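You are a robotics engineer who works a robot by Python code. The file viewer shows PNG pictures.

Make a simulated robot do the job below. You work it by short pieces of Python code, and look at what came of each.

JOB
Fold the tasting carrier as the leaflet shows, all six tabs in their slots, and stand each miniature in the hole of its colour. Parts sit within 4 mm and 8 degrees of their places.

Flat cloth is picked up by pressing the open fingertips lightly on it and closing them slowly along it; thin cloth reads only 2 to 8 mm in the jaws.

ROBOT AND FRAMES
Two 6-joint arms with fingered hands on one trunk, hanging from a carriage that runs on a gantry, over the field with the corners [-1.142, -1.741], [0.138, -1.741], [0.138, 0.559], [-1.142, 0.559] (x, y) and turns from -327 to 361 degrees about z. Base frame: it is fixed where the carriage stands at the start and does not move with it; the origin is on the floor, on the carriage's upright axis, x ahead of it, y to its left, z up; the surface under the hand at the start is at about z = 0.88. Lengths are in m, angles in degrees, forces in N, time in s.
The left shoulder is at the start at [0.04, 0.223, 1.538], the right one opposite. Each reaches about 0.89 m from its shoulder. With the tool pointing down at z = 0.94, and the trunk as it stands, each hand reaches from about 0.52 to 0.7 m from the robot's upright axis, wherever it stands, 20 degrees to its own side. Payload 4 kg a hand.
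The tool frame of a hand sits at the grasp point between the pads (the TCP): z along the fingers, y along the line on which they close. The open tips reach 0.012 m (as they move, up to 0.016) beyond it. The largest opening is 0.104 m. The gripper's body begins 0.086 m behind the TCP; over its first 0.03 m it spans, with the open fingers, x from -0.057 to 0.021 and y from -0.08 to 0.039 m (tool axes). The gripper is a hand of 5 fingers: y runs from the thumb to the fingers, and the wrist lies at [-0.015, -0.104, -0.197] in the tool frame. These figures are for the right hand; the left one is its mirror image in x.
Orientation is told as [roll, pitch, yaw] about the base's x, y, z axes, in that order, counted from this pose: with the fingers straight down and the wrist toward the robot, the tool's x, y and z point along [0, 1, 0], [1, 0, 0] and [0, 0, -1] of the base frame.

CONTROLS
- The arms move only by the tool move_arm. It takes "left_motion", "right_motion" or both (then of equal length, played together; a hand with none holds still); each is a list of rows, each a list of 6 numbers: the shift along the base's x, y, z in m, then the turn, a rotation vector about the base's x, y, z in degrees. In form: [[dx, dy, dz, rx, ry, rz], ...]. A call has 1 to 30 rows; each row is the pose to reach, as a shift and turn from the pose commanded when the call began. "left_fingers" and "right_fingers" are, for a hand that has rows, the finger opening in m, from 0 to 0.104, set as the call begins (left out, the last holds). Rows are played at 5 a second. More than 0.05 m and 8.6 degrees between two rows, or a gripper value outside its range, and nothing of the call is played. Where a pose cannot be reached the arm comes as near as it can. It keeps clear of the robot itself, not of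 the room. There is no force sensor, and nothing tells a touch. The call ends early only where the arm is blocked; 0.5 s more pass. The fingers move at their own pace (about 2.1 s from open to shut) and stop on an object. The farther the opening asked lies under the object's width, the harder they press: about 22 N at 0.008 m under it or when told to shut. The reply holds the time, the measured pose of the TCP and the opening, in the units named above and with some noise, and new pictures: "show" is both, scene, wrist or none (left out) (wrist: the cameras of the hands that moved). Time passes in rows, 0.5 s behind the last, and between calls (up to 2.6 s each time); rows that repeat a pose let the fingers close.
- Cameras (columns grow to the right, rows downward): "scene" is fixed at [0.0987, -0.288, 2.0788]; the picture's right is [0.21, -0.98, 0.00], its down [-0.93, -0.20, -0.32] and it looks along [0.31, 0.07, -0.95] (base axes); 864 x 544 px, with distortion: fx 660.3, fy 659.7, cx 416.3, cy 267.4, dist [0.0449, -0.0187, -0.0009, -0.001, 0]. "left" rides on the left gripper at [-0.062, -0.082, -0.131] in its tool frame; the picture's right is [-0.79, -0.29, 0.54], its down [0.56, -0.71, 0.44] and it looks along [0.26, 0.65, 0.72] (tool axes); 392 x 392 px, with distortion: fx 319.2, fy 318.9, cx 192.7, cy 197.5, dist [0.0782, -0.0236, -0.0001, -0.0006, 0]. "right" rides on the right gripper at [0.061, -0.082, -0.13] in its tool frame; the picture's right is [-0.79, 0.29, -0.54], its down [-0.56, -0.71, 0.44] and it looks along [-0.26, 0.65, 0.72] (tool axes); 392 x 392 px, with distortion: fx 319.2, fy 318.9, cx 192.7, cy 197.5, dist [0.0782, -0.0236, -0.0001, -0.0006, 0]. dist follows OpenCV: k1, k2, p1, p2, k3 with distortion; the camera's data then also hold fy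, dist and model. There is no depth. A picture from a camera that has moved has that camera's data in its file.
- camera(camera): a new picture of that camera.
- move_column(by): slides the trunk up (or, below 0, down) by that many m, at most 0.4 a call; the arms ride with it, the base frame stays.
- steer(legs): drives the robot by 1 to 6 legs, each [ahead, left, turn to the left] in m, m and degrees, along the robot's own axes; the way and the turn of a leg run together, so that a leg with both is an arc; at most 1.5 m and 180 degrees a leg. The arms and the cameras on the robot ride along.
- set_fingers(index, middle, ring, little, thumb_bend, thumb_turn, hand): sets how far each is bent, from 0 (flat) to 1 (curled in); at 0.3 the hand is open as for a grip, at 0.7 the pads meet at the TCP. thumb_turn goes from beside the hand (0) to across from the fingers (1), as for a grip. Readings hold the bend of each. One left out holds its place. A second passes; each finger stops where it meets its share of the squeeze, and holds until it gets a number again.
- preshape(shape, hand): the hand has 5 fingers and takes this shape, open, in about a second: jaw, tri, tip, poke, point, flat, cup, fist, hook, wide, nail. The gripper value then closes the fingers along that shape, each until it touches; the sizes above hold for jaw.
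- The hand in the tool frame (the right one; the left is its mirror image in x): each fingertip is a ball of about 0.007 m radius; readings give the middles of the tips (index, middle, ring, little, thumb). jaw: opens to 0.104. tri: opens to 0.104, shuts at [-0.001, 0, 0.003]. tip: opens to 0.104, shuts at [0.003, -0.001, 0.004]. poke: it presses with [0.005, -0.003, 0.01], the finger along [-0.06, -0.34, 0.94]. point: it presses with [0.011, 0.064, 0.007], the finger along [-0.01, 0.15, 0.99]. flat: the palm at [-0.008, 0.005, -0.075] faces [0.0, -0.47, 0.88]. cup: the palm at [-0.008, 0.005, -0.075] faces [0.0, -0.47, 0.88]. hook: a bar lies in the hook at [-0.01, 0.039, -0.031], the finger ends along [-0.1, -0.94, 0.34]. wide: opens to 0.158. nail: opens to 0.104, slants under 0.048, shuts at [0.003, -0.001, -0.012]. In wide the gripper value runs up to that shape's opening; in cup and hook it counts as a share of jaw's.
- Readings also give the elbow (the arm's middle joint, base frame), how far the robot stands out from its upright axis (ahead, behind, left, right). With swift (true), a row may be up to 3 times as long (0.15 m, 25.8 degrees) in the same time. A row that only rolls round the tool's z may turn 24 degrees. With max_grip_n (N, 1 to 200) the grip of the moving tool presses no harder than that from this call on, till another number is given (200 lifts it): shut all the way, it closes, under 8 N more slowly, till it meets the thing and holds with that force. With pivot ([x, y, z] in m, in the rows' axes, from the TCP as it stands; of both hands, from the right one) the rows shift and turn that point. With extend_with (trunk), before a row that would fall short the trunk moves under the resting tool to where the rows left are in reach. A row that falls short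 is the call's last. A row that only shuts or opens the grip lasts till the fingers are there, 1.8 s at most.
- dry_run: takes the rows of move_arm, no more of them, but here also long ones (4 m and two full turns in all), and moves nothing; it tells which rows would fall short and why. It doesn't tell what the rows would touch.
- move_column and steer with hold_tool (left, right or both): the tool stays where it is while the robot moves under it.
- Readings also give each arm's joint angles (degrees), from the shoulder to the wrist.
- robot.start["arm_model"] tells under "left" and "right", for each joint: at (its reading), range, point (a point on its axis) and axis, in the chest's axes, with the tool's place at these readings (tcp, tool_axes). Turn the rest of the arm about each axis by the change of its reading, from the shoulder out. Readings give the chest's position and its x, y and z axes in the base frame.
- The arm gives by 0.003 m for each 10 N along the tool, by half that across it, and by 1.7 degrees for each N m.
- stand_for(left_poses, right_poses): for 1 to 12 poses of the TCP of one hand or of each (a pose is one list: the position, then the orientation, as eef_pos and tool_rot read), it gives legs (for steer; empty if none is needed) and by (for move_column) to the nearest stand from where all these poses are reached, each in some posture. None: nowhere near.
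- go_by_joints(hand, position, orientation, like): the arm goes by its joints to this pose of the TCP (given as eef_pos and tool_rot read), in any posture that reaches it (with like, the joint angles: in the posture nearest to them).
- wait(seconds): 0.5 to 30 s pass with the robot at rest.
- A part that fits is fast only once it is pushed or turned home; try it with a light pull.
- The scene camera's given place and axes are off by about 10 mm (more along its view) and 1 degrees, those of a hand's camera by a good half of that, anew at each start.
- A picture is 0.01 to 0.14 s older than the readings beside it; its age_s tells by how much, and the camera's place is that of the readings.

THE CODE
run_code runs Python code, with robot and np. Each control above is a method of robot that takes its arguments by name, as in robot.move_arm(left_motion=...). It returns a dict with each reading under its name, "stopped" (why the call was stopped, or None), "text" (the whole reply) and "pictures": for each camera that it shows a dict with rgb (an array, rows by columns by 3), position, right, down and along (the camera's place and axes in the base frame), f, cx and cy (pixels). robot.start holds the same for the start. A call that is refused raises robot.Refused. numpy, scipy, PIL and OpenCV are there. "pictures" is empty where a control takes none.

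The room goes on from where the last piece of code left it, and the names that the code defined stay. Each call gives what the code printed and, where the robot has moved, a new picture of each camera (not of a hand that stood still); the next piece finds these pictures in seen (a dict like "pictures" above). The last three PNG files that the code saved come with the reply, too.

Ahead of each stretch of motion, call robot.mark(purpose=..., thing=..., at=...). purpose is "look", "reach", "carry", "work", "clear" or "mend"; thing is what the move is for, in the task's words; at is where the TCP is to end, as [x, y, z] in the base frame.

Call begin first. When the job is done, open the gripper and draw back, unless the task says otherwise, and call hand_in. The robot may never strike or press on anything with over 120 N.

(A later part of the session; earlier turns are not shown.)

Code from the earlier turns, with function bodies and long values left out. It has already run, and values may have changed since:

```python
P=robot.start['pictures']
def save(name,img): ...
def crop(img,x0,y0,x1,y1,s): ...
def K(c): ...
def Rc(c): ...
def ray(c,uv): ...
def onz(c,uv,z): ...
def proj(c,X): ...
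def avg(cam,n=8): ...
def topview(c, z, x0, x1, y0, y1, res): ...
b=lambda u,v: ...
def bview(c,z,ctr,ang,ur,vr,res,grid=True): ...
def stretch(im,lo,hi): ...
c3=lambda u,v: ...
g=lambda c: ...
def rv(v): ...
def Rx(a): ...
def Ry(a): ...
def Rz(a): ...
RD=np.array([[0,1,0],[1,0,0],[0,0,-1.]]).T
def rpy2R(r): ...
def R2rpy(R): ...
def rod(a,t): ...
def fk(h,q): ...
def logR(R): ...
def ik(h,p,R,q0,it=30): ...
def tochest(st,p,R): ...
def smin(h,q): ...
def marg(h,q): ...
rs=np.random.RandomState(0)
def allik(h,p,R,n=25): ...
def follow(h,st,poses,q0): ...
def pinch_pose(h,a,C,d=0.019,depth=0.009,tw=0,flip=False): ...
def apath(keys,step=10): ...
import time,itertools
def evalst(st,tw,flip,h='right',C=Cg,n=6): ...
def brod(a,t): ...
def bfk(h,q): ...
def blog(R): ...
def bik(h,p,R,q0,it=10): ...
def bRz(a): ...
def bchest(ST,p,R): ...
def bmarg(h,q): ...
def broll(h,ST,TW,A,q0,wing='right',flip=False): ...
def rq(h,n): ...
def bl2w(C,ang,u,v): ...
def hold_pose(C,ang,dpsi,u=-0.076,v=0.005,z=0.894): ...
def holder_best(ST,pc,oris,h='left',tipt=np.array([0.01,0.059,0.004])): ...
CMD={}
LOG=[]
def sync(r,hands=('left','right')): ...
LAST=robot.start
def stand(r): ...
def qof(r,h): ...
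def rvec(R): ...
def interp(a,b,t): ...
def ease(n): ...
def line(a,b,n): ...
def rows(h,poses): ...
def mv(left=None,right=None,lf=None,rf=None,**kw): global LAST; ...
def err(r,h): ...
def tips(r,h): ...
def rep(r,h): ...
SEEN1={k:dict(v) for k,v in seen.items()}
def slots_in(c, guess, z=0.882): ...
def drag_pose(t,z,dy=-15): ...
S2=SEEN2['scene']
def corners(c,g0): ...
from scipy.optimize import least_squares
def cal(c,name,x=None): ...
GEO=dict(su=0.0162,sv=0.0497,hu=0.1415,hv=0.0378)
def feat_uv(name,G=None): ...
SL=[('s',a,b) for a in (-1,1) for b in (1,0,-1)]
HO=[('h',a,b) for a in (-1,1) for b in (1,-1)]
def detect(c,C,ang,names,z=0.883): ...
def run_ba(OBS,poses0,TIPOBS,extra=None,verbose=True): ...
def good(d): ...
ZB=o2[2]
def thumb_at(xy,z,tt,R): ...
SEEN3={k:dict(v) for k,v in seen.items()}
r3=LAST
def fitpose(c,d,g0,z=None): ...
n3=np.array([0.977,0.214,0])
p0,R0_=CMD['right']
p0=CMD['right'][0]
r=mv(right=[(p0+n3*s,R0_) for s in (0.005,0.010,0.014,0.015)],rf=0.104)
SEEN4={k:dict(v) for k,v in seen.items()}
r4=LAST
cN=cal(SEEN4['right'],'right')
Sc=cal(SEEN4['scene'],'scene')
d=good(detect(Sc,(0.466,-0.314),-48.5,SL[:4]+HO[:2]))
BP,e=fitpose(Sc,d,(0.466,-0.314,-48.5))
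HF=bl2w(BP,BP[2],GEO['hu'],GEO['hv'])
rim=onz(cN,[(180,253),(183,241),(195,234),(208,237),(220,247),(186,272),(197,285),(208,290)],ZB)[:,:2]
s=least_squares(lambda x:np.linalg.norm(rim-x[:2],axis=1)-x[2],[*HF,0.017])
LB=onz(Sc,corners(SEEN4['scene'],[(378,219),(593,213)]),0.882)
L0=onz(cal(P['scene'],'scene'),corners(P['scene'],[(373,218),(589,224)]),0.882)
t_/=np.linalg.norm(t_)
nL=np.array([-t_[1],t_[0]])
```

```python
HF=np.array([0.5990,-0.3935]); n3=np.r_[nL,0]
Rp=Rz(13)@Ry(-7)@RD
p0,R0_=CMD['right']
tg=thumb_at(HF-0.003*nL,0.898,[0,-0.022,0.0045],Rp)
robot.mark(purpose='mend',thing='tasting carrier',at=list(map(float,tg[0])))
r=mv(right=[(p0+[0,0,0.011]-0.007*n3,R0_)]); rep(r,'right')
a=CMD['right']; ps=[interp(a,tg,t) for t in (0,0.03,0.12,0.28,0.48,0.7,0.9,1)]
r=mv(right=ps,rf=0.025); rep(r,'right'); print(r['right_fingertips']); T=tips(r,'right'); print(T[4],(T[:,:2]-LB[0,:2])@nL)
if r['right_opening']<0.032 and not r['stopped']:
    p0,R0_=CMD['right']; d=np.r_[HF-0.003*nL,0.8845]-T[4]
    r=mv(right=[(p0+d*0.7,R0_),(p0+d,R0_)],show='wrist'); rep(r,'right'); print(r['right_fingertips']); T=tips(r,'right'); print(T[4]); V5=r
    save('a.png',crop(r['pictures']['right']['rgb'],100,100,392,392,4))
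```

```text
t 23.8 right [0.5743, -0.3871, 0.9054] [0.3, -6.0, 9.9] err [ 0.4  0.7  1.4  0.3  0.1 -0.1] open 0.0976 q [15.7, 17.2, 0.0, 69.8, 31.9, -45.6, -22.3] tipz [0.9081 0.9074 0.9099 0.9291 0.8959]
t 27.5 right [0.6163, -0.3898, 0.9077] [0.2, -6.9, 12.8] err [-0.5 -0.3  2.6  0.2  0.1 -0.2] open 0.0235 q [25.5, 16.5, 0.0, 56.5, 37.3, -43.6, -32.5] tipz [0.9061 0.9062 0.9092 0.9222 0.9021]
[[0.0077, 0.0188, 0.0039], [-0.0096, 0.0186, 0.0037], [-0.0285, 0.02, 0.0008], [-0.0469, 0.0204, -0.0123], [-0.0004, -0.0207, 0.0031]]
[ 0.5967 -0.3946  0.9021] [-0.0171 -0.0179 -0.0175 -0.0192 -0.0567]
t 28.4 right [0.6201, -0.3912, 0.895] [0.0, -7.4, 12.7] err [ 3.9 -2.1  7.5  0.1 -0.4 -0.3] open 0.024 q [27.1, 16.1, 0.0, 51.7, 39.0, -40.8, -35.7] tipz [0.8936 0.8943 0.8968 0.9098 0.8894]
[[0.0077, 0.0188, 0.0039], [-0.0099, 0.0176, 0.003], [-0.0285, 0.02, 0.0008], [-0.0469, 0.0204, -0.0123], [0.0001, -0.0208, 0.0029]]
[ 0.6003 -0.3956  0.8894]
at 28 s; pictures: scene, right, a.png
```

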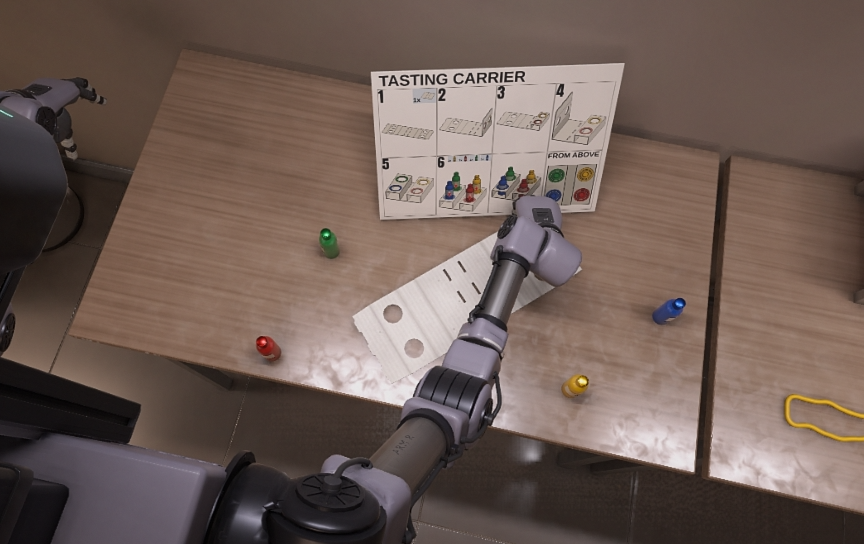

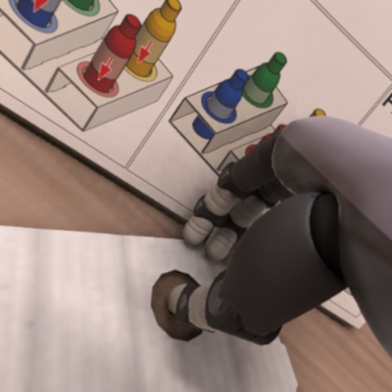

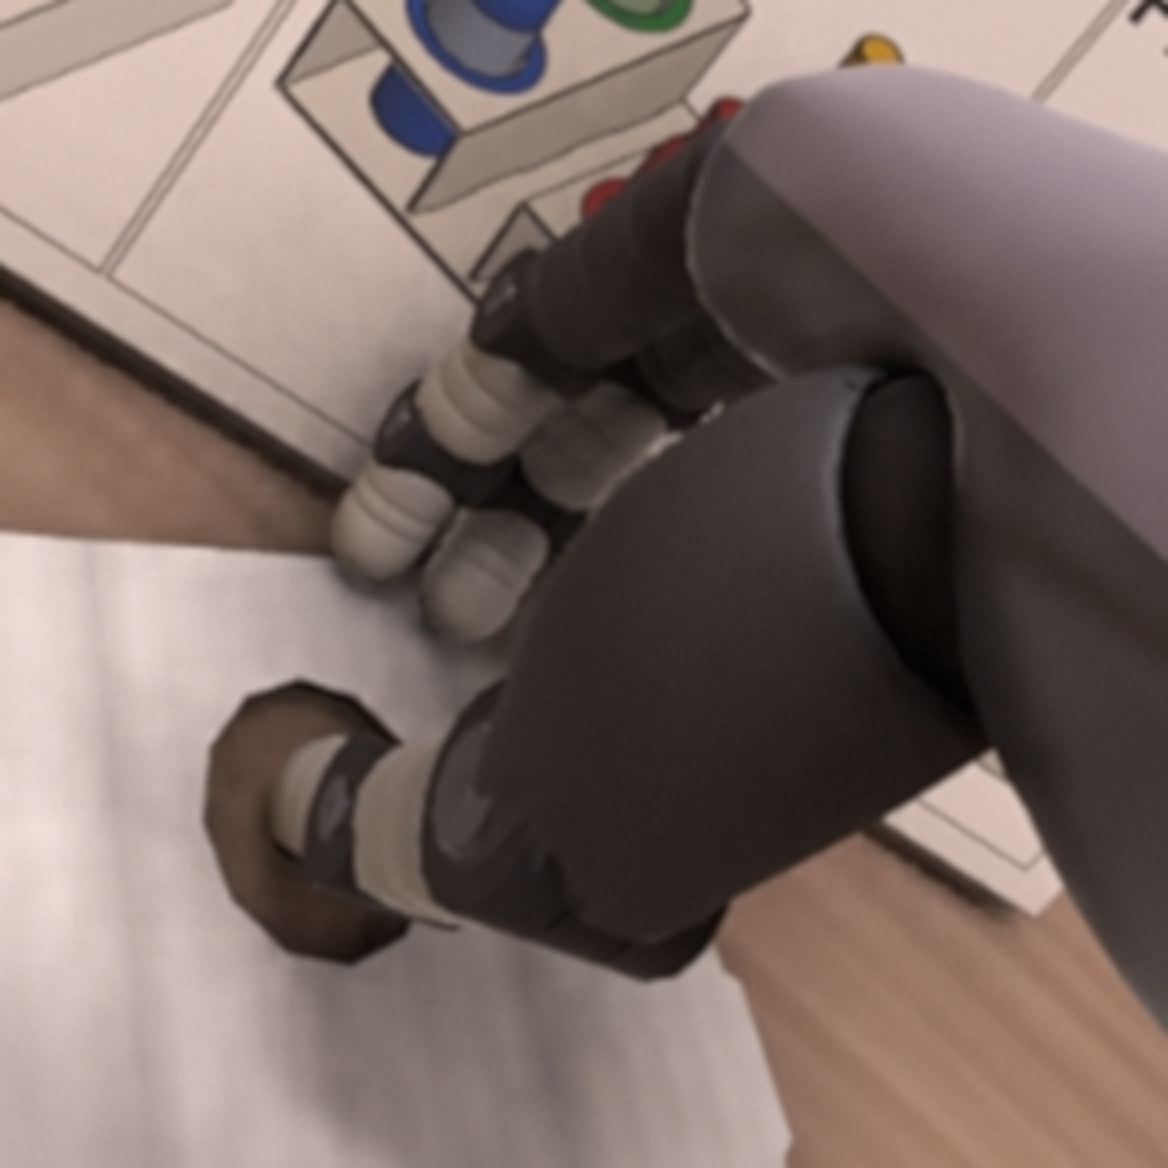

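```python
cN=cal(seen['right'],'right')
rim=onz(cN,np.array([(205,790),(213,735),(245,695),(300,682),(355,697),(240,890),(290,950),(350,962)])/4+100-.375,ZB)[:,:2]
s=least_squares(lambda x:np.linalg.norm(rim-x[:2],axis=1)-x[2],[*HF,0.017]); print(s.x); HF=s.x[:2]
p0,R0_=CMD['right']
robot.mark(purpose='mend',thing='tasting carrier',at=list(map(float,p0-0.042*n3)))
r=mv(right=[(p0-0.005*n3,R0_)]); rep(r,'right'); T=tips(r,'right'); print(r['right_fingertips'],T[4],(T[4,:2]-HF)@nL)
if T[4,2]<0.8885:
    p0=CMD['right'][0]
    r=mv(right=[(p0-0.037*t*n3,R0_) for t in (0.16,0.34,0.52,0.68,0.82,0.93,1)],rf=0.09); rep(r,'right'); print(r['right_fingertips'])
```

```text
[ 0.6038 -0.3962  0.0184]
t 29.0 right [0.6162, -0.3917, 0.8941] [0.0, -7.4, 12.7] err [ 4.8 -1.4  6.6  0.1 -0.4 -0.3] open 0.0247 q [26.0, 16.4, 0.0, 53.2, 39.1, -41.0, -35.3] tipz [0.8927 0.8932 0.8959 0.9089 0.8889]
[[0.0077, 0.0188, 0.0039], [-0.0097, 0.0198, 0.0035], [-0.0285, 0.02, 0.0008], [-0.0469, 0.0204, -0.0123], [-0.0003, -0.017, 0.003]] [ 0.6002 -0.3956  0.8889] -0.003322434122055264
at 29 s; pictures: scene, right
```

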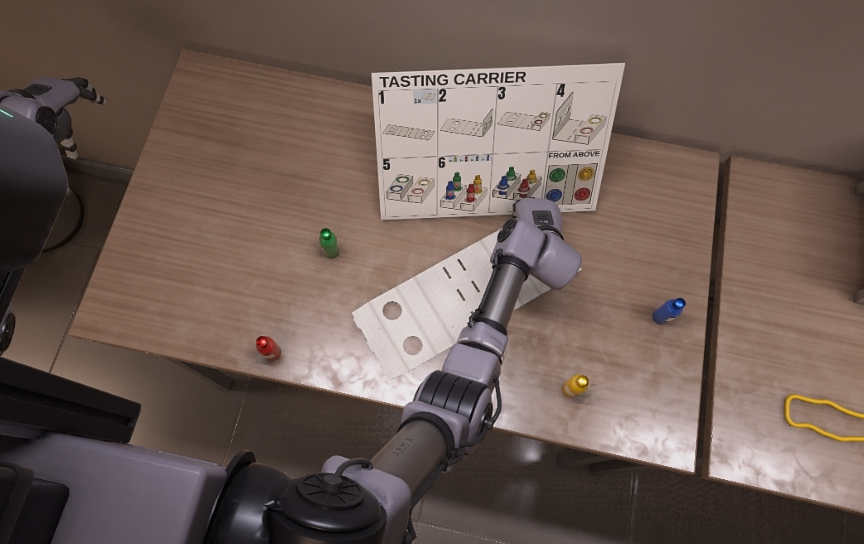

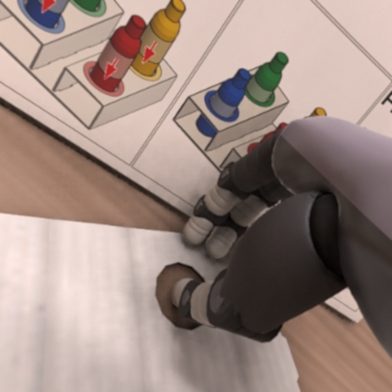

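```python
p0,R0_=CMD['right']
r=mv(right=[(p0-0.035*t*n3+[0,0,0.0015],R0_) for t in (0.14,0.31,0.49,0.66,0.81,0.93,1)],rf=0.09); rep(r,'right'); print(r['right_fingertips'],tips(r,'right')[4])
```

```text
t 33.4 right [0.5793, -0.4014, 0.8948] [0.0, -6.5, 12.6] err [ 1.8 -2.2  5.8 -0.1  0.5 -0.4] open 0.1005 q [18.3, 18.6, 0.0, 63.8, 38.7, -43.8, -30.8] tipz [0.8973 0.8994 0.8999 0.916  0.8886]
[[0.0107, 0.0517, 0.0034], [-0.0104, 0.0637, 0.0026], [-0.0304, 0.0518, 0.0008], [-0.0541, 0.0482, -0.0158], [0.0013, -0.068, -0.0015]] [ 0.5129 -0.4149  0.8886]
at 33 s; pictures: scene, right
```

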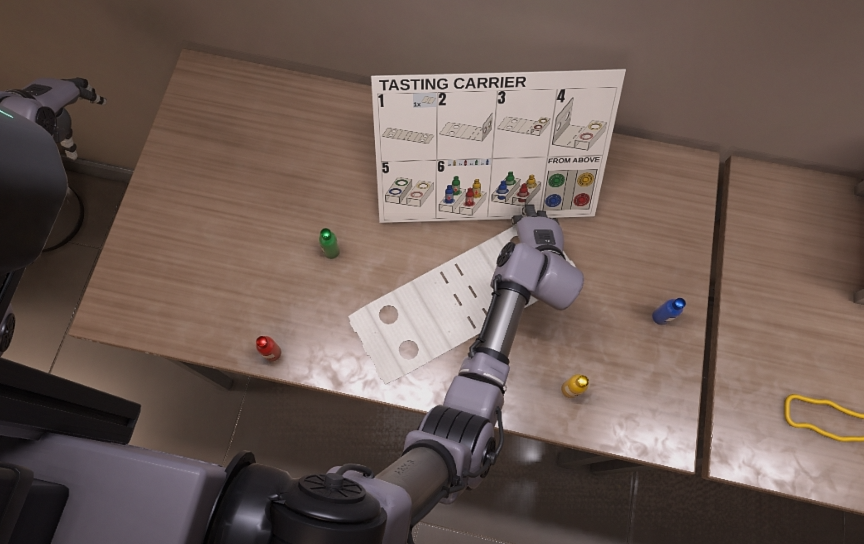

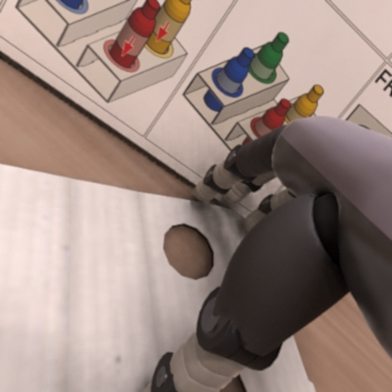

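```python
SEEN5={k:dict(v) for k,v in seen.items()}; r5=LAST; print(r5['right_bend'])
def state(S,g0,lc,names=SL+HO[:2]):
    Sc=cal(S,'scene'); d=good(detect(Sc,g0[:2],g0[2],names)); bp,e=fitpose(Sc,d,g0)
    LB=onz(Sc,corners(S,lc),0.882); t_=(LB[1]-LB[0])[:2]; t_/=np.linalg.norm(t_); nL=np.array([-t_[1],t_[0]])
    cn=bl2w(bp,bp[2],0.211,0.072)-LB[0,:2]
    print(len(d),bp,round(e,1),'leaflet off',((LB.mean(0)-L0.mean(0))[:2]*1000).round(),'corner in',(cn@nL*1000).round(1),'along',(cn@t_*1000).round(1),'rel ang',(np.degrees(np.arctan2(t_[1],t_[0]))-bp[2]).round(1))
    return bp,LB,nL
state(P['scene'],(0.4584,-0.308,-48.2),[(373,218),(589,224)],SL+HO[:1]+HO[2:])
state(SEEN1['scene'],(0.4669,-0.3178,-47),[(380,220),(596,218)],SL+HO[:1]+HO[2:])
state(S2,(0.4275,-0.3048,-51),[(374,233),(592,242)],SL+HO[:1]+HO[2:])
state(SEEN3['scene'],(0.4441,-0.3117,-50.2),[(378,231),(596,232)])
state(SEEN4['scene'],(0.4729,-0.3115,-47.4),[(378,219),(593,213)])
BP,LB,nL=state(SEEN5['scene'],(0.468,-0.311,-47.5),[(380,222),(595,215)])
print(((tips(r5,'right')[:,:2]-LB[0,:2])@nL).round(4))
save('a.png',crop(SEEN5['right']['rgb'],100,100,392,392,4))
```

```text
[0.35, 0.27, 0.35, 0.37, 0.27, 0.97]
9 [  0.4584  -0.308  -48.248 ] 0.3 leaflet off [0. 0.] corner in 8.1 along 322.1 rel ang -30.8
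7 [  0.4664  -0.3175 -47.0706] 0.5 leaflet off [  7. -12.] corner in 7.6 along 317.3 rel ang -29.5
6 [  0.4282  -0.3051 -50.8935] 0.3 leaflet off [-33. -11.] corner in 7.8 along 316.8 rel ang -28.9
6 [  0.4441  -0.3117 -50.2031] 1.3 leaflet off [-19. -16.] corner in 7.6 along 317.0 rel ang -27.4
5 [  0.4729  -0.3115 -47.4354] 0.5 leaflet off [12. -9.] corner in 6.9 along 315.7 rel ang -27.9
7 [  0.4677  -0.3115 -47.9235] 0.7 leaflet off [  7. -13.] corner in 5.8 along 313.0 rel ang -27.1
[-0.0177 -0.0068 -0.0196 -0.026  -0.1375]
at 33 s; pictures: a.png
```

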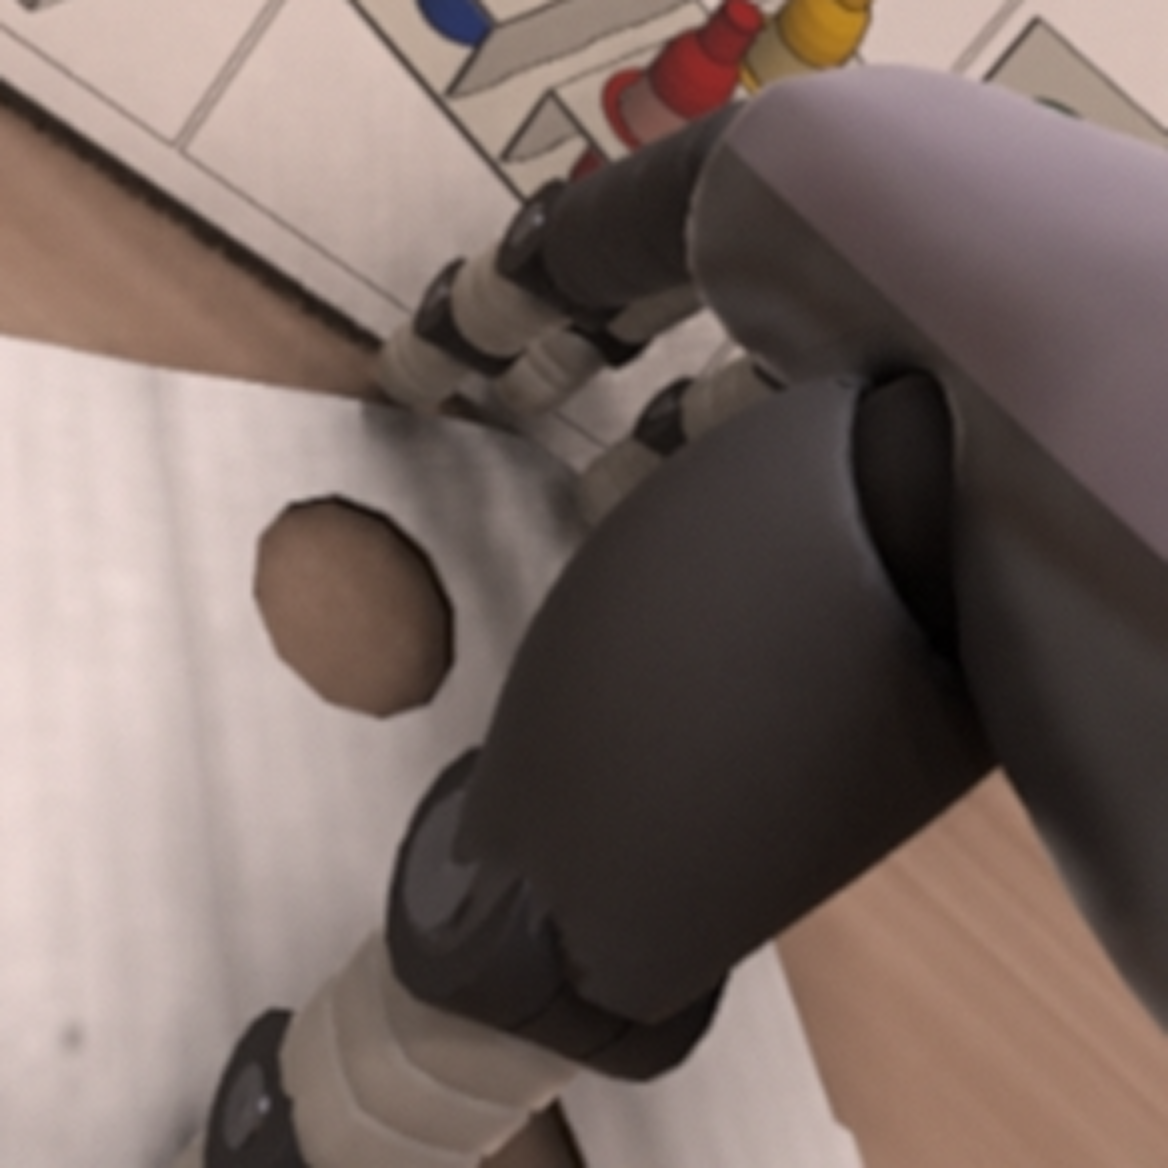

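```python
p0,R0_=CMD['right']; piv=p0+R0_@np.array([0,0.06,0.003]); dR=rv(-1.6*np.array([-nL[1],nL[0],0]))
tg=(piv+dR@(p0-piv),dR@R0_)
robot.mark(purpose='mend',thing='leaflet',at=list(map(float,tg[0])))
r=mv(right=[tg]); rep(r,'right')
r=robot.set_fingers(index=0.1,middle=0.1,ring=0.1,hand='right'); LAST=r; rep(r,'right'); print(r['right_bend'],r['right_fingertips'],((tips(r,'right')[:,:2]-LB[0,:2])@nL).round(4))
```

```text
t 34.1 right [0.5809, -0.4017, 0.8986] [-0.2, -7.0, 12.8] err [ 3.2 -2.5 11.3 -0.6  1.5 -0.2] open 0.0896 q [17.9, 18.8, 0.0, 64.7, 38.8, -43.7, -30.8] tipz [0.9015 0.9015 0.9042 0.9204 0.8892]
t 35.4 right [0.5799, -0.4026, 0.8992] [-0.3, -6.9, 12.8] err [ 2.2 -3.4 11.9 -0.7  1.6 -0.2] open 0.1127 q [17.8, 19.0, 0.0, 65.1, 38.7, -43.9, -30.5] tipz [0.9151 0.9124 0.9223 0.921  0.8904]
[0.17, 0.17, 0.11, 0.36, 0.33, 0.99] [[0.013, 0.0753, -0.007], [-0.01, 0.0819, -0.0033], [-0.0331, 0.0842, -0.0129], [-0.0537, 0.0498, -0.0157], [-0.0016, -0.0504, 0.0028]] [ 0.0048  0.0109  0.0111 -0.0241 -0.1193]
at 35 s; pictures: scene, right
```

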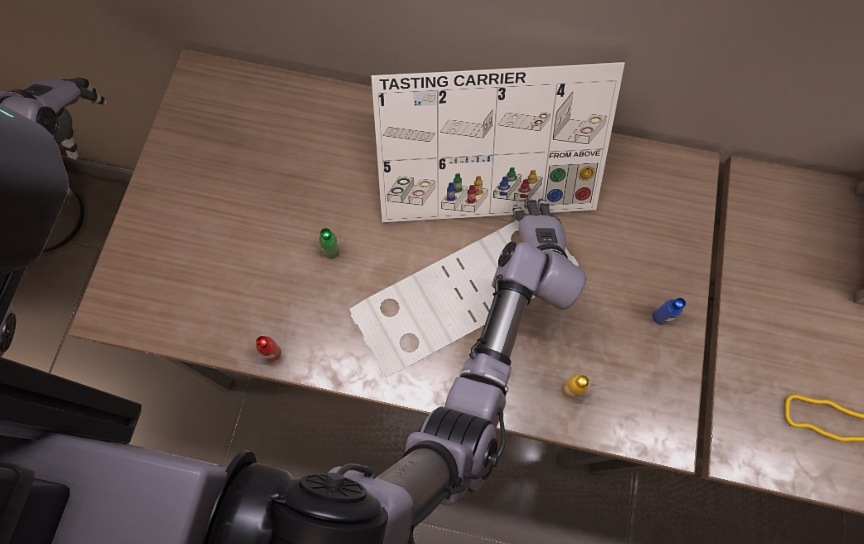

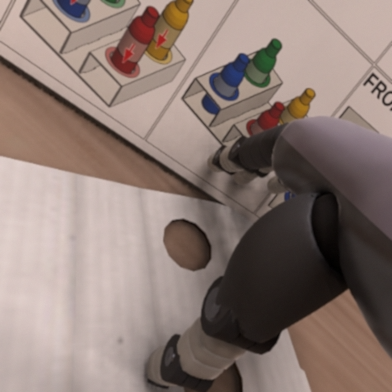

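```python
SEEN6={k:dict(v) for k,v in seen.items()}; r6=LAST
BP,LB,nL=state(SEEN6['scene'],(0.481,-0.312,-47.5),[(382,222),(597,209)])
for r in LOG[-3:]+[r6]: print(r['time'],r['right_bend'],tips(r,'right')[[0,1,4]].ravel())
cN=cal(SEEN6['right'],'right')
save('a.png',crop(stretch(cN['rgb'],0,220),160,120,320,260,8))
save('b.png',topview(cN,ZB,0.52,0.72,-0.52,-0.28,0.00025))
save('c.png',np.vstack([crop(c['rgb'],365,195,625,245,5) for c in (P['scene'],SEEN5['scene'],SEEN6['scene'])]))
```

```text
7 [  0.4797  -0.3111 -48.53  ] 0.4 leaflet off [ 15. -15.] corner in 6.2 along 313.1 rel ang -25.0
29.0 [0.61, 0.6, 0.6, 0.6, 0.61, 1.0] [ 0.6332 -0.38    0.8927  0.6379 -0.3967  0.8932  0.6002 -0.3956  0.8889]
33.4 [0.35, 0.27, 0.35, 0.37, 0.27, 0.97] [ 0.6275 -0.3797  0.8973  0.6436 -0.3977  0.8994  0.5129 -0.4149  0.8886]
34.1 [0.35, 0.35, 0.35, 0.36, 0.36, 0.98] [ 0.629  -0.3798  0.9015  0.634  -0.3999  0.9015  0.5261 -0.4152  0.8892]
35.4 [0.17, 0.17, 0.11, 0.36, 0.33, 0.99] [ 0.6491 -0.3735  0.9151  0.661  -0.3944  0.9124  0.5318 -0.4152  0.8904]
at 35 s; pictures: a.png, b.png, c.png
```

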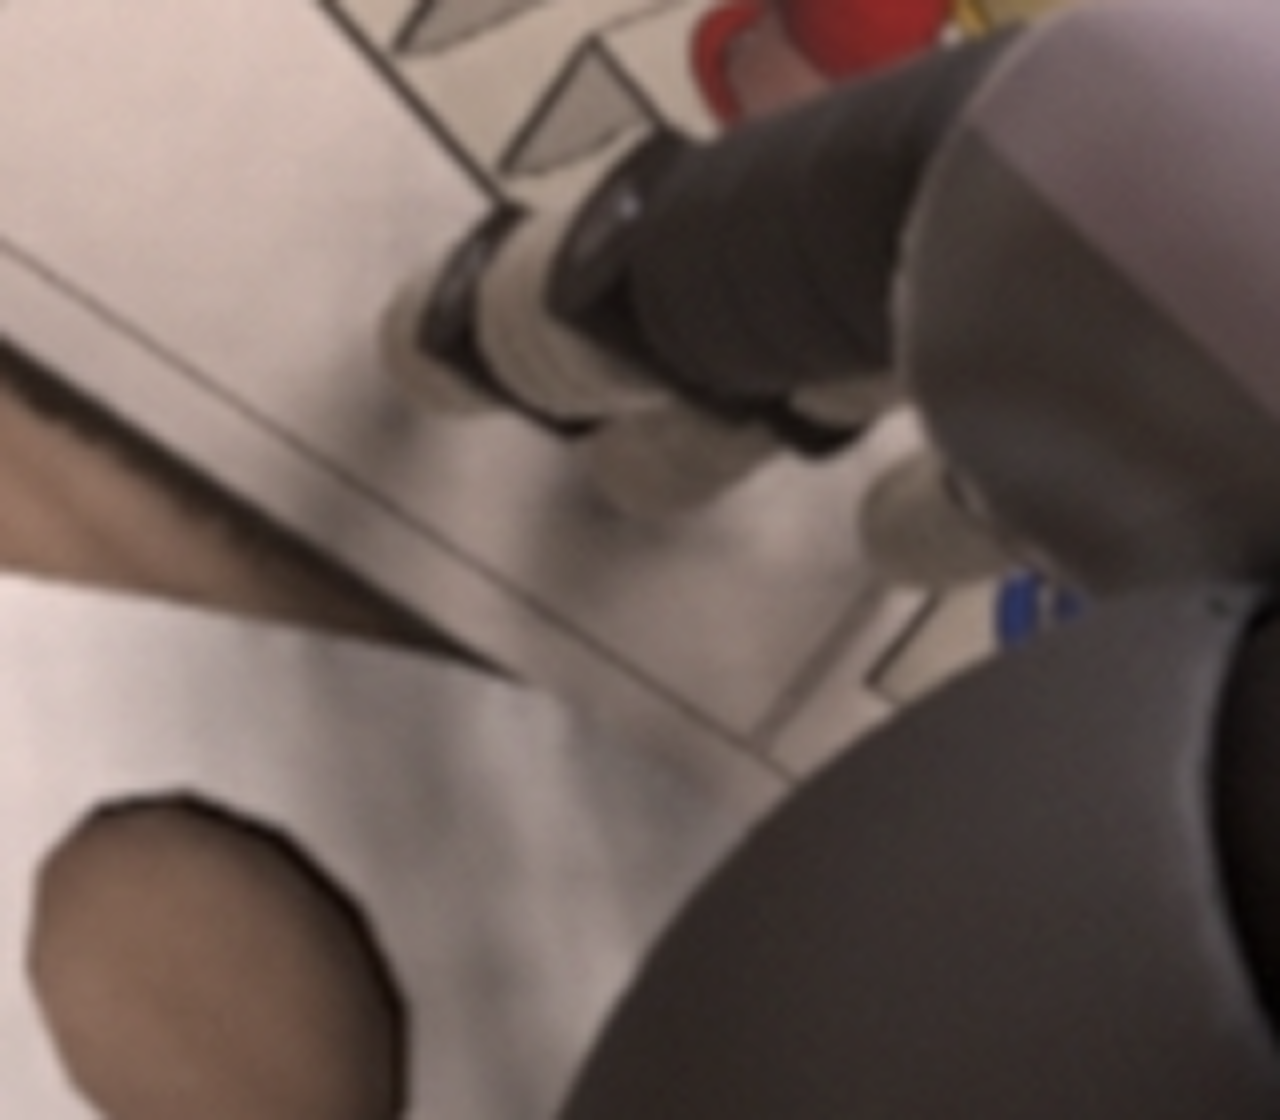

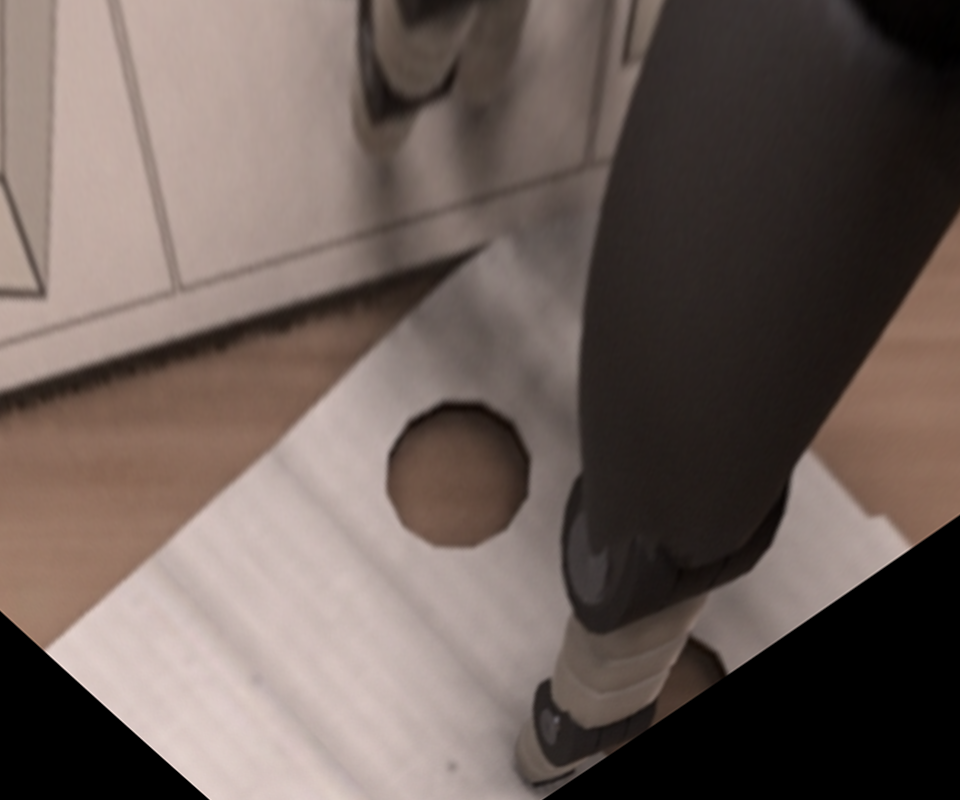

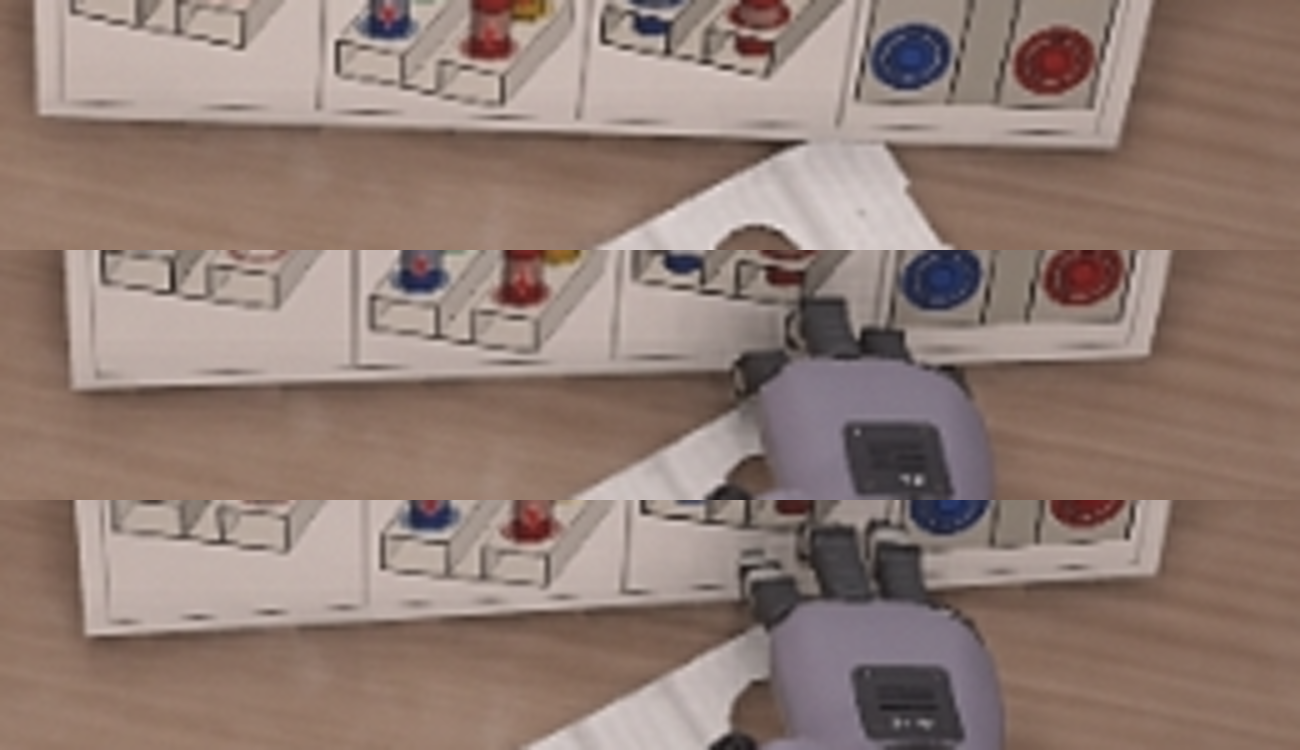

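```python
Sc=cal(SEEN6['scene'],'scene')
BOT={k:onz(Sc,v,0.881)[0][:2] for k,v in dict(green=(331.3,249.8),red=(272.3,352.3),blue=(660.5,315.8),yellow=(570.5,388)).items()}; print(BOT)
ZT=0.881; Cg=np.array([0.274,-0.262])
def spheres(h,ST,q):
    p,R,J,Pp=bfk(h,q); ax6=J[:,3:,4]; sg=1 if h=='right' else -1
    f0=Pp[:,3]; a5=J[:,3:,3]; W5=f0+a5*np.sum((Pp[:,4]-f0)*a5,1)[:,None]
    T=lambda v:p+R@np.array([v[0]*sg,v[1],v[2]])
    S=[(Pp[:,2],.055),(f0,.05),(f0*.66+W5*.34,.035),(f0*.33+W5*.67,.035),(W5,.045),(Pp[:,4],.048),(Pp[:,5],.04),(T([-.015,-.065,-.145]),.035),(T([-.018,-.025,-.10]),.042),(T([-.018,.02,-.075]),.04),(T([.061,-.082,-.13]),.027),(T([0,-.05,-.05]),.02)]
    X=np.stack([s[0] for s in S],1); X=(bRz(ST[:,3])[:,None]@X[...,None])[...,0]+ST[:,None,:3]
    return X,np.array([s[1] for s in S])
def clr_room(X,rad,bots=None):
    dx=np.maximum(0.238-X[...,0],0); dz=np.maximum(X[...,2]-ZT,0); c=np.hypot(dx,dz)-rad
    for b in (bots or BOT).values():
        c=np.minimum(c,np.sqrt((X[...,0]-b[0])**2+(X[...,1]-b[1])**2+np.maximum(X[...,2]-0.97,0)**2)-0.016-rad)
    return c.min(1)
t0=time.time(); SR={}
keys=[(0,0,0),(30,12,12),(80,25,35),(98,50,95),(91,80,99),(90,90,90)]
for f0 in (0,40):
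    n=30000
    ST=np.c_[rs.uniform(-0.36,-0.04,n),rs.uniform(-0.25,0.02,n),rs.uniform(1.33,1.53,n),rs.uniform(-15,22,n)]; TW=rs.uniform(-18,0,n)
    AA=[a for a in apath(keys,12) if a.sum()>=f0]
    o=broll('right',ST,TW,AA,np.tile([-25,20,100,140,35,55.],(n,1)))
    sr=np.where(o['ok'],np.minimum(o['m'],o['s']*300),-1); ii=np.where(sr>7)[0]
    lat=(bRz(-ST[ii,3])@(np.r_[Cg,0]-ST[ii,:3])[...,None])[:,1,0]; ii=ii[np.argsort(-lat)[:900]]
    n=len(ii); best=np.full(n,-1.); info=[None]*n
    for yaw,tilt,roll in itertools.product((-100,-85,-70,-55),(-10,0,8,16),(-15,0,15)):
        R=Rz(yaw)@Ry(-tilt)@Rx(roll)@RD; p=np.array([Cg[0]+0.01,Cg[1]+0.05,0.89])-R@np.array([-0.011,0.059,0.004])
        q,ok,Jw,Pp=bik('left',*bchest(ST[ii],p,R),np.tile([20,-12,45,-135,60,70.],(n,1)),10)
        s_=np.linalg.svd(Jw,compute_uv=False)[:,-1]; cl=clr_room(*spheres('left',ST[ii],q))
        m=np.where(ok,np.minimum(np.minimum(bmarg('left',q)*1.2,s_*400),cl*800),-1)
        for k in np.where(m>best)[0]: best[k]=m[k]; info[k]=((yaw,tilt,roll),round(s_[k],3),round(cl[k],3),q[k].round())
    sc_=np.minimum(best,sr[ii]); print(f0,(sr>7).sum(),round(time.time()-t0))
    for k in np.argsort(-sc_)[:10]:
        i=ii[k]; print('  ',ST[i].round(2),round(TW[i]),round(o['s'][i],3),round(o['m'][i]),o['q0'][i].round(),o['q1'][i].round(),'|',*info[k])
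```

```text
{'green': array([ 0.5002, -0.0419]), 'red': array([0.2829, 0.0107]), 'blue': array([ 0.5104, -0.676 ]), 'yellow': array([ 0.3394, -0.5319])}
0 4081 27
   [-0.12 -0.1   1.49  0.96] -16 0.042 12 [-30.  17.  94. 145.  19.  61.] [-28.   4.  72. -53.  46. -43.] | (-85, 0, -15) 0.066 0.028 [  23.  -12.   42. -151.   74.   94.]
   [-0.08 -0.06  1.49 -4.85] -17 0.043 12 [-33.  21.  94. 150.  14.  57.] [-30.   8.  74. -55.  51. -40.] | (-100, 8, -15) 0.058 0.023 [  23.  -11.   37. -145.   78.   81.]
   [-0.06 -0.08  1.48 -5.21] -15 0.041 12 [-36.  19.  98. 150.  14.  55.] [-33.   5.  76. -56.  51. -42.] | (-100, 8, -15) 0.079 0.023 [  17.  -10.   48. -144.   83.   83.]
   [-0.25 -0.14  1.46 10.34] -17 0.057 12 [-22.  18.  97. 152.  34.  58.] [-20.   4.  77. -56.  33. -31.] | (-55, 8, -15) 0.046 0.016 [  30.  -13.   30. -138.   56.  101.]
   [-0.22 -0.16  1.48 12.61] -18 0.043 12 [-25.  14.  95. 143.  33.  66.] [-23.   2.  75. -50.  33. -39.] | (-55, 8, -15) 0.044 0.02 [  28.  -13.   28. -137.   55.   97.]
   [-0.07 -0.08  1.47  0.61] -13 0.05 12 [-40.  22. 102. 142.  18.  68.] [-36.   5.  79. -48.  49. -47.] | (-100, 8, -15) 0.065 0.023 [  22.  -13.   41. -149.   84.   81.]
   [-0.08 -0.08  1.46 -0.35] -15 0.052 13 [-39.  23. 103. 147.  20.  64.] [-36.   7.  82. -52.  46. -41.] | (-100, 8, -15) 0.065 0.023 [  23.  -13.   42. -148.   84.   83.]
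   [-0.13 -0.09  1.5   1.92] -14 0.043 13 [-30.  19.  93. 146.  17.  61.] [-27.   4.  70. -48.  48. -47.] | (-85, 0, -15) 0.055 0.027 [  26.  -13.   36. -152.   72.   93.]
   [-0.17 -0.12  1.49  7.42] -12 0.047 12 [-29.  18.  94. 145.  21.  64.] [-25.   2.  70. -44.  44. -51.] | (-55, 8, -15) 0.079 0.015 [  12.  -13.   50. -141.   58.  103.]
   [-0.04 -0.04  1.48 -6.51] -16 0.04 14 [-36.  26.  97. 150.  13.  61.] [-33.  11.  76. -52.  53. -41.] | (-100, 8, -15) 0.08 0.023 [  15.  -14.   50. -147.   81.   86.]
40 11196 58
   [-0.23 -0.04  1.42 -7.26] -17 0.045 14 [-14.   5.  99. 118.  32.  30.] [-11.   9.  74. -74.  47. -13.] | (-100, 0, 0) 0.04 0.041 [  42.  -10.   27. -149.   70.   83.]
   [-0.23 -0.04  1.44 -8.61] -17 0.044 14 [-12.   4.  94. 113.  30.  34.] [ -8.   8.  69. -73.  49. -17.] | (-85, 0, 0) 0.076 0.025 [  29.  -10.   47. -151.   66.   98.]
   [-0.17 -0.05  1.44 -7.61] -17 0.045 13 [-22.   4. 103. 111.  31.  37.] [-19.   9.  78. -70.  47. -19.] | (-85, 0, -15) 0.075 0.034 [  27.  -10.   47. -148.   78.  104.]
   [-0.23 -0.04  1.41 -8.47] -14 0.043 13 [-14.   8. 101. 127.  32.  21.] [-10.   8.  74. -72.  48. -16.] | (-100, 0, 0) 0.052 0.042 [  39.  -10.   34. -149.   73.   85.]
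   [-0.2  -0.04  1.44 -7.99] -9 0.042 13 [-18.  11. 101. 130.  29.  20.] [-12.   7.  67. -62.  52. -33.] | (-85, 0, -15) 0.047 0.031 [  36.   -9.   31. -146.   71.  101.]
   [-0.21 -0.05  1.46 -8.42] -13 0.042 13 [-15.   5.  95. 116.  28.  32.] [-10.   6.  65. -66.  51. -28.] | (-100, 0, 0) 0.04 0.04 [  38.   -9.   27. -147.   66.   80.]
   [ -0.28  -0.02   1.4  -10.62] -16 0.041 14 [ -5.   7.  95. 130.  31.  18.] [ -1.   9.  69. -79.  51.  -8.] | (-85, 0, 0) 0.062 0.026 [  38.   -9.   39. -150.   66.  101.]
   [ -0.22  -0.03   1.4  -10.68] -18 0.041 13 [-15.   6. 104. 125.  32.  23.] [-11.  11.  80. -79.  49.  -5.] | (-85, 0, -15) 0.069 0.033 [  34.   -8.   43. -146.   79.  108.]
   [-0.33 -0.04  1.39 -6.7 ] -8 0.042 12 [ -0.  11.  93. 146.  35.   2.] [  4.   7.  61. -69.  49. -23.] | (-85, 0, 15) 0.059 0.031 [  40.  -11.   37. -152.   56.   91.]
   [-0.35 -0.03  1.37 -8.46] -11 0.041 13 [  5.   8.  90. 143.  34.   3.] [  9.   7.  60. -76.  49. -14.] | (-85, 0, 15) 0.048 0.031 [  45.  -10.   31. -151.   54.   91.]
at 35 s; pictures: none, as the robot has not moved
```

```python
def frame_to(stA,stB,pose):  # pose seen from stand A -> same trunk-relative pose at stand B
    p,R=tochest(stA,*pose); Rb=Rz(stB[3]); return Rb@p+np.array(stB[:3]),Rb@R
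def holdL(pc,yaw=-88,tilt=3,roll=-10):
    R=Rz(yaw)@Ry(-tilt)@Rx(roll)@RD; return np.array(pc)-R@np.array([-0.011,0.059,0.004]),R
stF=(-0.10,-0.09,1.475,0); now=stand(r6); print(now)
CMD['left']=(np.array(r6['left_eef_pos']),rpy2R(r6['left_tool_rot']))
for pc in ([0.284,-0.212,0.89],[0.34,-0.21,0.89],[0.284,-0.235,0.89]):
    tg=frame_to(stF,now,holdL(pc)); up=(tg[0]+[0,0,0.13],tg[1])
    ps=[interp(CMD['left'],up,t) for t in np.linspace(0.1,1,10)]+[interp(up,tg,t) for t in (0.33,0.66,1)]
    Q,ok=follow('left',now,ps,qof(r6,'left')); print(ok,Q[[0,4,-4,-1]].round() if len(Q)>5 else Q)
    d=robot.dry_run(left_motion=rows('left',ps)); print(d['text'])
```

```text
(0.0002, -0.0005, 1.465, 0.1)
False [[  18.   18.   86.   25.  -68.  -10.]
 [  11.   -0.  102.   28.  -89.  -37.]
 [  11.   -0.  102.   28.  -89.  -37.]
 [  11.  -22.  100.   17. -103.  -60.]]
left hand would fall short: row 7, 8, 9, 10, 11, 12, 13 (row 7: the arm would meet the robot's body; short by 0.022 m and 4.0 degrees; no clear posture reaches the last pose from here; it does with the tool turned by [-10.0, -11.0, 2.0] degrees about the base axes; with extend_with the robot looks for a place from which the rows are in reach)
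left fingertips at the last pose, as now bent (base frame): [[0.383, -0.118, 0.882], [0.403, -0.119, 0.877], [0.425, -0.118, 0.877], [0.451, -0.112, 0.891], [0.389, -0.001, 0.875]]
False [[ 19.  18.  85.  25. -68. -11.]
 [ 16.  -0.  96.  28. -87. -37.]
 [ 16.  -0.  96.  28. -87. -37.]
 [ 18. -19.  91.  20. -99. -58.]]
left hand would fall short: row 7, 8, 9, 10, 11, 12, 13 (row 7: the arm would meet the robot's body; short by 0.01 m and 2.0 degrees; another posture of the arm reaches the last pose; with extend_with the robot looks for a place from which the rows are in reach)
left fingertips at the last pose, as now bent (base frame): [[0.439, -0.116, 0.882], [0.459, -0.117, 0.877], [0.481, -0.116, 0.877], [0.507, -0.11, 0.891], [0.445, 0.001, 0.875]]
False [[ 18.  18.  86.  25. -68. -10.]
 [ 11.  -3. 102.  26. -89. -37.]
 [ 12.   4. 100.  27. -84. -30.]
 [ 11. -17. 101.  19. -98. -53.]]
left hand would fall short: row 7, 8, 9, 10, 11, 12, 13 (row 7: the arm would meet the robot's body; short by 0.042 m and 6.0 degrees; no clear posture reaches the last pose from here; it does with the tool turned by [-15.0, 0.0, 3.0] degrees about the base axes; with extend_with the robot looks for a place from which the rows are in reach)
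left fingertips at the last pose, as now bent (base frame): [[0.383, -0.141, 0.882], [0.403, -0.142, 0.877], [0.425, -0.141, 0.877], [0.451, -0.135, 0.891], [0.389, -0.024, 0.875]]
at 38 s; pictures: scene, right
```

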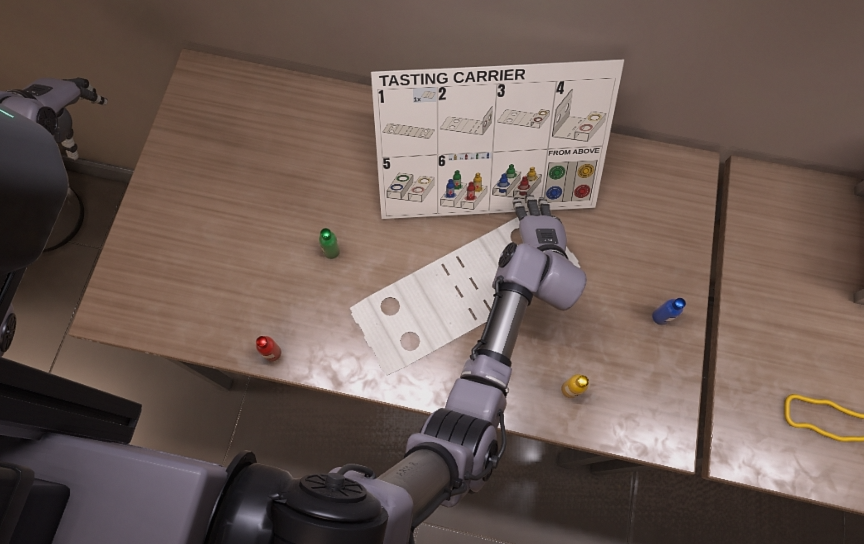

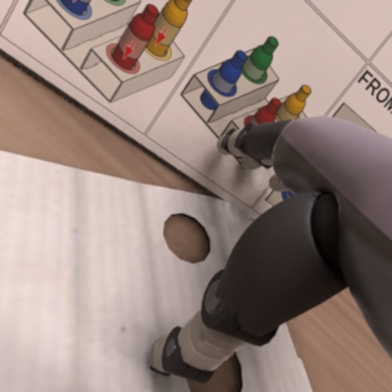

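```python
SEEN7={k:dict(v) for k,v in seen.items()}
BP,LB,nL=state(SEEN7['scene'],(0.482,-0.312,-48.3),[(381,219),(597,206)])
print(d.keys())
cN=cal(SEEN7['right'],'right')
save('a.png',crop(stretch(cN['rgb'],0,220),160,120,320,260,8))
```

```text
7 [  0.4839  -0.3105 -47.9269] 0.3 leaflet off [ 21. -13.] corner in 6.5 along 312.2 rel ang -25.9
dict_keys(['stopped', 'text', 'left hand would fall short', 'left fingertips at the last pose, as now bent (base frame)', 'pictures'])
at 38 s; pictures: a.png
```

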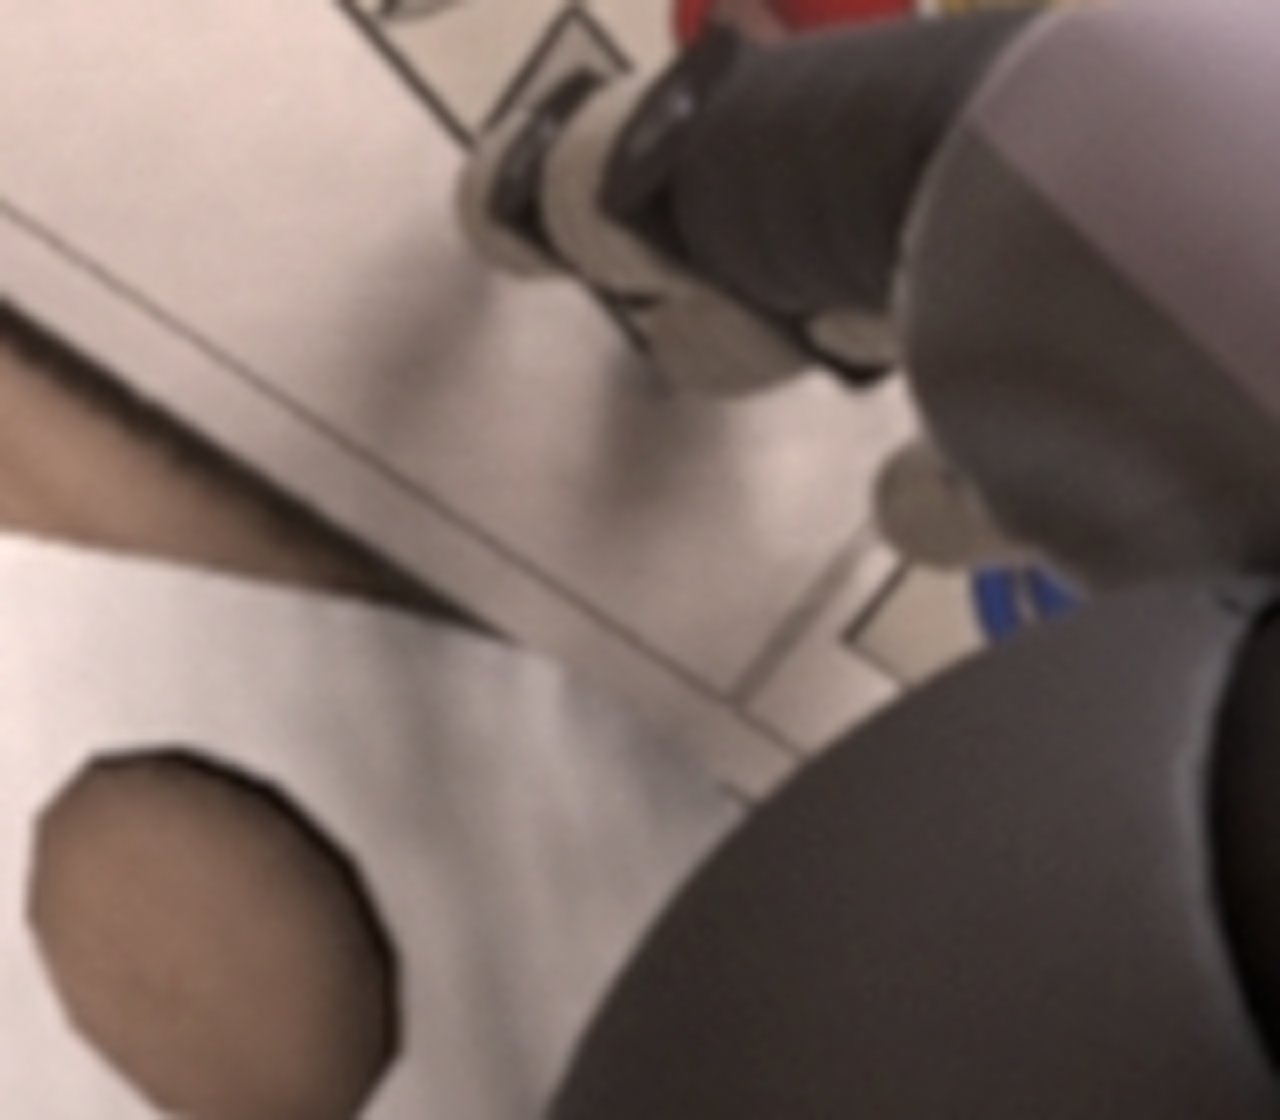

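```python
for pc in ([0.284,-0.212,0.89],[0.34,-0.21,0.89],[0.284,-0.235,0.89]):
    tg=frame_to(stF,now,holdL(pc)); up=(tg[0]+[0,0,0.13],tg[1])
    ps=[interp(CMD['left'],up,t) for t in np.linspace(0.1,1,10)]
    Q,ok=follow('left',now,ps,qof(r6,'left')); print(Q[5:7].round(1).tolist())
    print('  all',[q.round().tolist() for q in allik('left',*tochest(now,*tg),30)])
Cn=BP[:2]-0.035*nL
pr=(CMD['right'][0]-np.r_[0.045*nL,0],CMD['right'][1])
for st in [(0,-0.30,1.465,0),(-0.05,-0.28,1.465,0),(-0.08,-0.26,1.465,0),(-0.08,-0.26,1.44,0),(-0.1,-0.15,1.44,-10)]:
    qr,ok=ik('right',*tochest(st,*pr),qof(r6,'right')); qp,ok2=ik('right',*tochest(st,pr[0]+[0.025,0,0],Rz(15)@Ry(6)@RD),qr)
    print(st,'R',ok,qr.round(),ok2,qp.round())
    for yaw in (0,-20):
        ql,ok=ik('left',*tochest(st,np.r_[bl2w(Cn,BP[2],-0.045,0.0),0.89],Rz(yaw)@RD),qof(r6,'left')); print('    L',yaw,ok,ql.round())
```

```text
[[10.9, -7.3, 102.9, 25.3, -94.1, -44.1], [10.8, -14.6, 102.2, 21.6, -98.8, -52.0]]
  all [[14.0, -13.0, 58.0, -151.0, 79.0, 91.0]]
[[16.3, -6.2, 95.6, 26.2, -92.0, -44.3], [17.0, -12.5, 93.8, 23.6, -96.1, -51.2]]
  all [[27.0, -11.0, 38.0, -148.0, 72.0, 89.0], [25.0, -23.0, 51.0, 21.0, -79.0, -79.0]]
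[[11.0, -9.8, 102.4, 22.7, -94.0, -44.8], [10.8, -17.5, 101.3, 18.7, -98.2, -52.8]]
  all [[15.0, -15.0, 55.0, -153.0, 77.0, 92.0]]
(0, -0.3, 1.465, 0) R True [  6. -17.  78.  -6. -39. -15.] True [ 19. -16.  64. -10. -53. -10.]
    L 0 False [-10. -23.  86. -43. -40.   4.]
    L -20 False [ -8. -23.  91. -19. -48. -28.]
(-0.05, -0.28, 1.465, 0) R True [ 15. -13.  67.  -3. -37. -13.] True [ 29. -12.  49.  -6. -49.  -9.]
    L 0 False [ -1. -23.  75. -46. -40.  14.]
    L -20 False [  1. -23.  79. -22. -46. -19.]
(-0.08, -0.26, 1.465, 0) R True [ 20. -10.  60.   1. -36. -14.] True [ 37.  -9.  36.  -2. -43. -10.]
    L 0 False [  5. -23.  66. -50. -40.  22.]
    L -20 False [  7. -23.  71. -25. -44. -13.]
(-0.08, -0.26, 1.44, 0) R True [ 19. -10.  66.   0. -41. -14.] True [ 35. -10.  46.  -3. -50. -11.]
    L 0 False [  4. -23.  73. -48. -44.  16.]
    L -20 False [  6. -23.  77. -26. -49. -16.]
(-0.1, -0.15, 1.44, -10) R True [ 34.  -7.  46.  16. -38. -30.] False [ 59.  -8.   2.   9. -32. -25.]
    L 0 False [ 13. -23.  58. -61. -46.  41.]
    L -20 False [ 12. -23.  64. -39. -44.   7.]
at 38 s; pictures: none, as the robot has not moved
```

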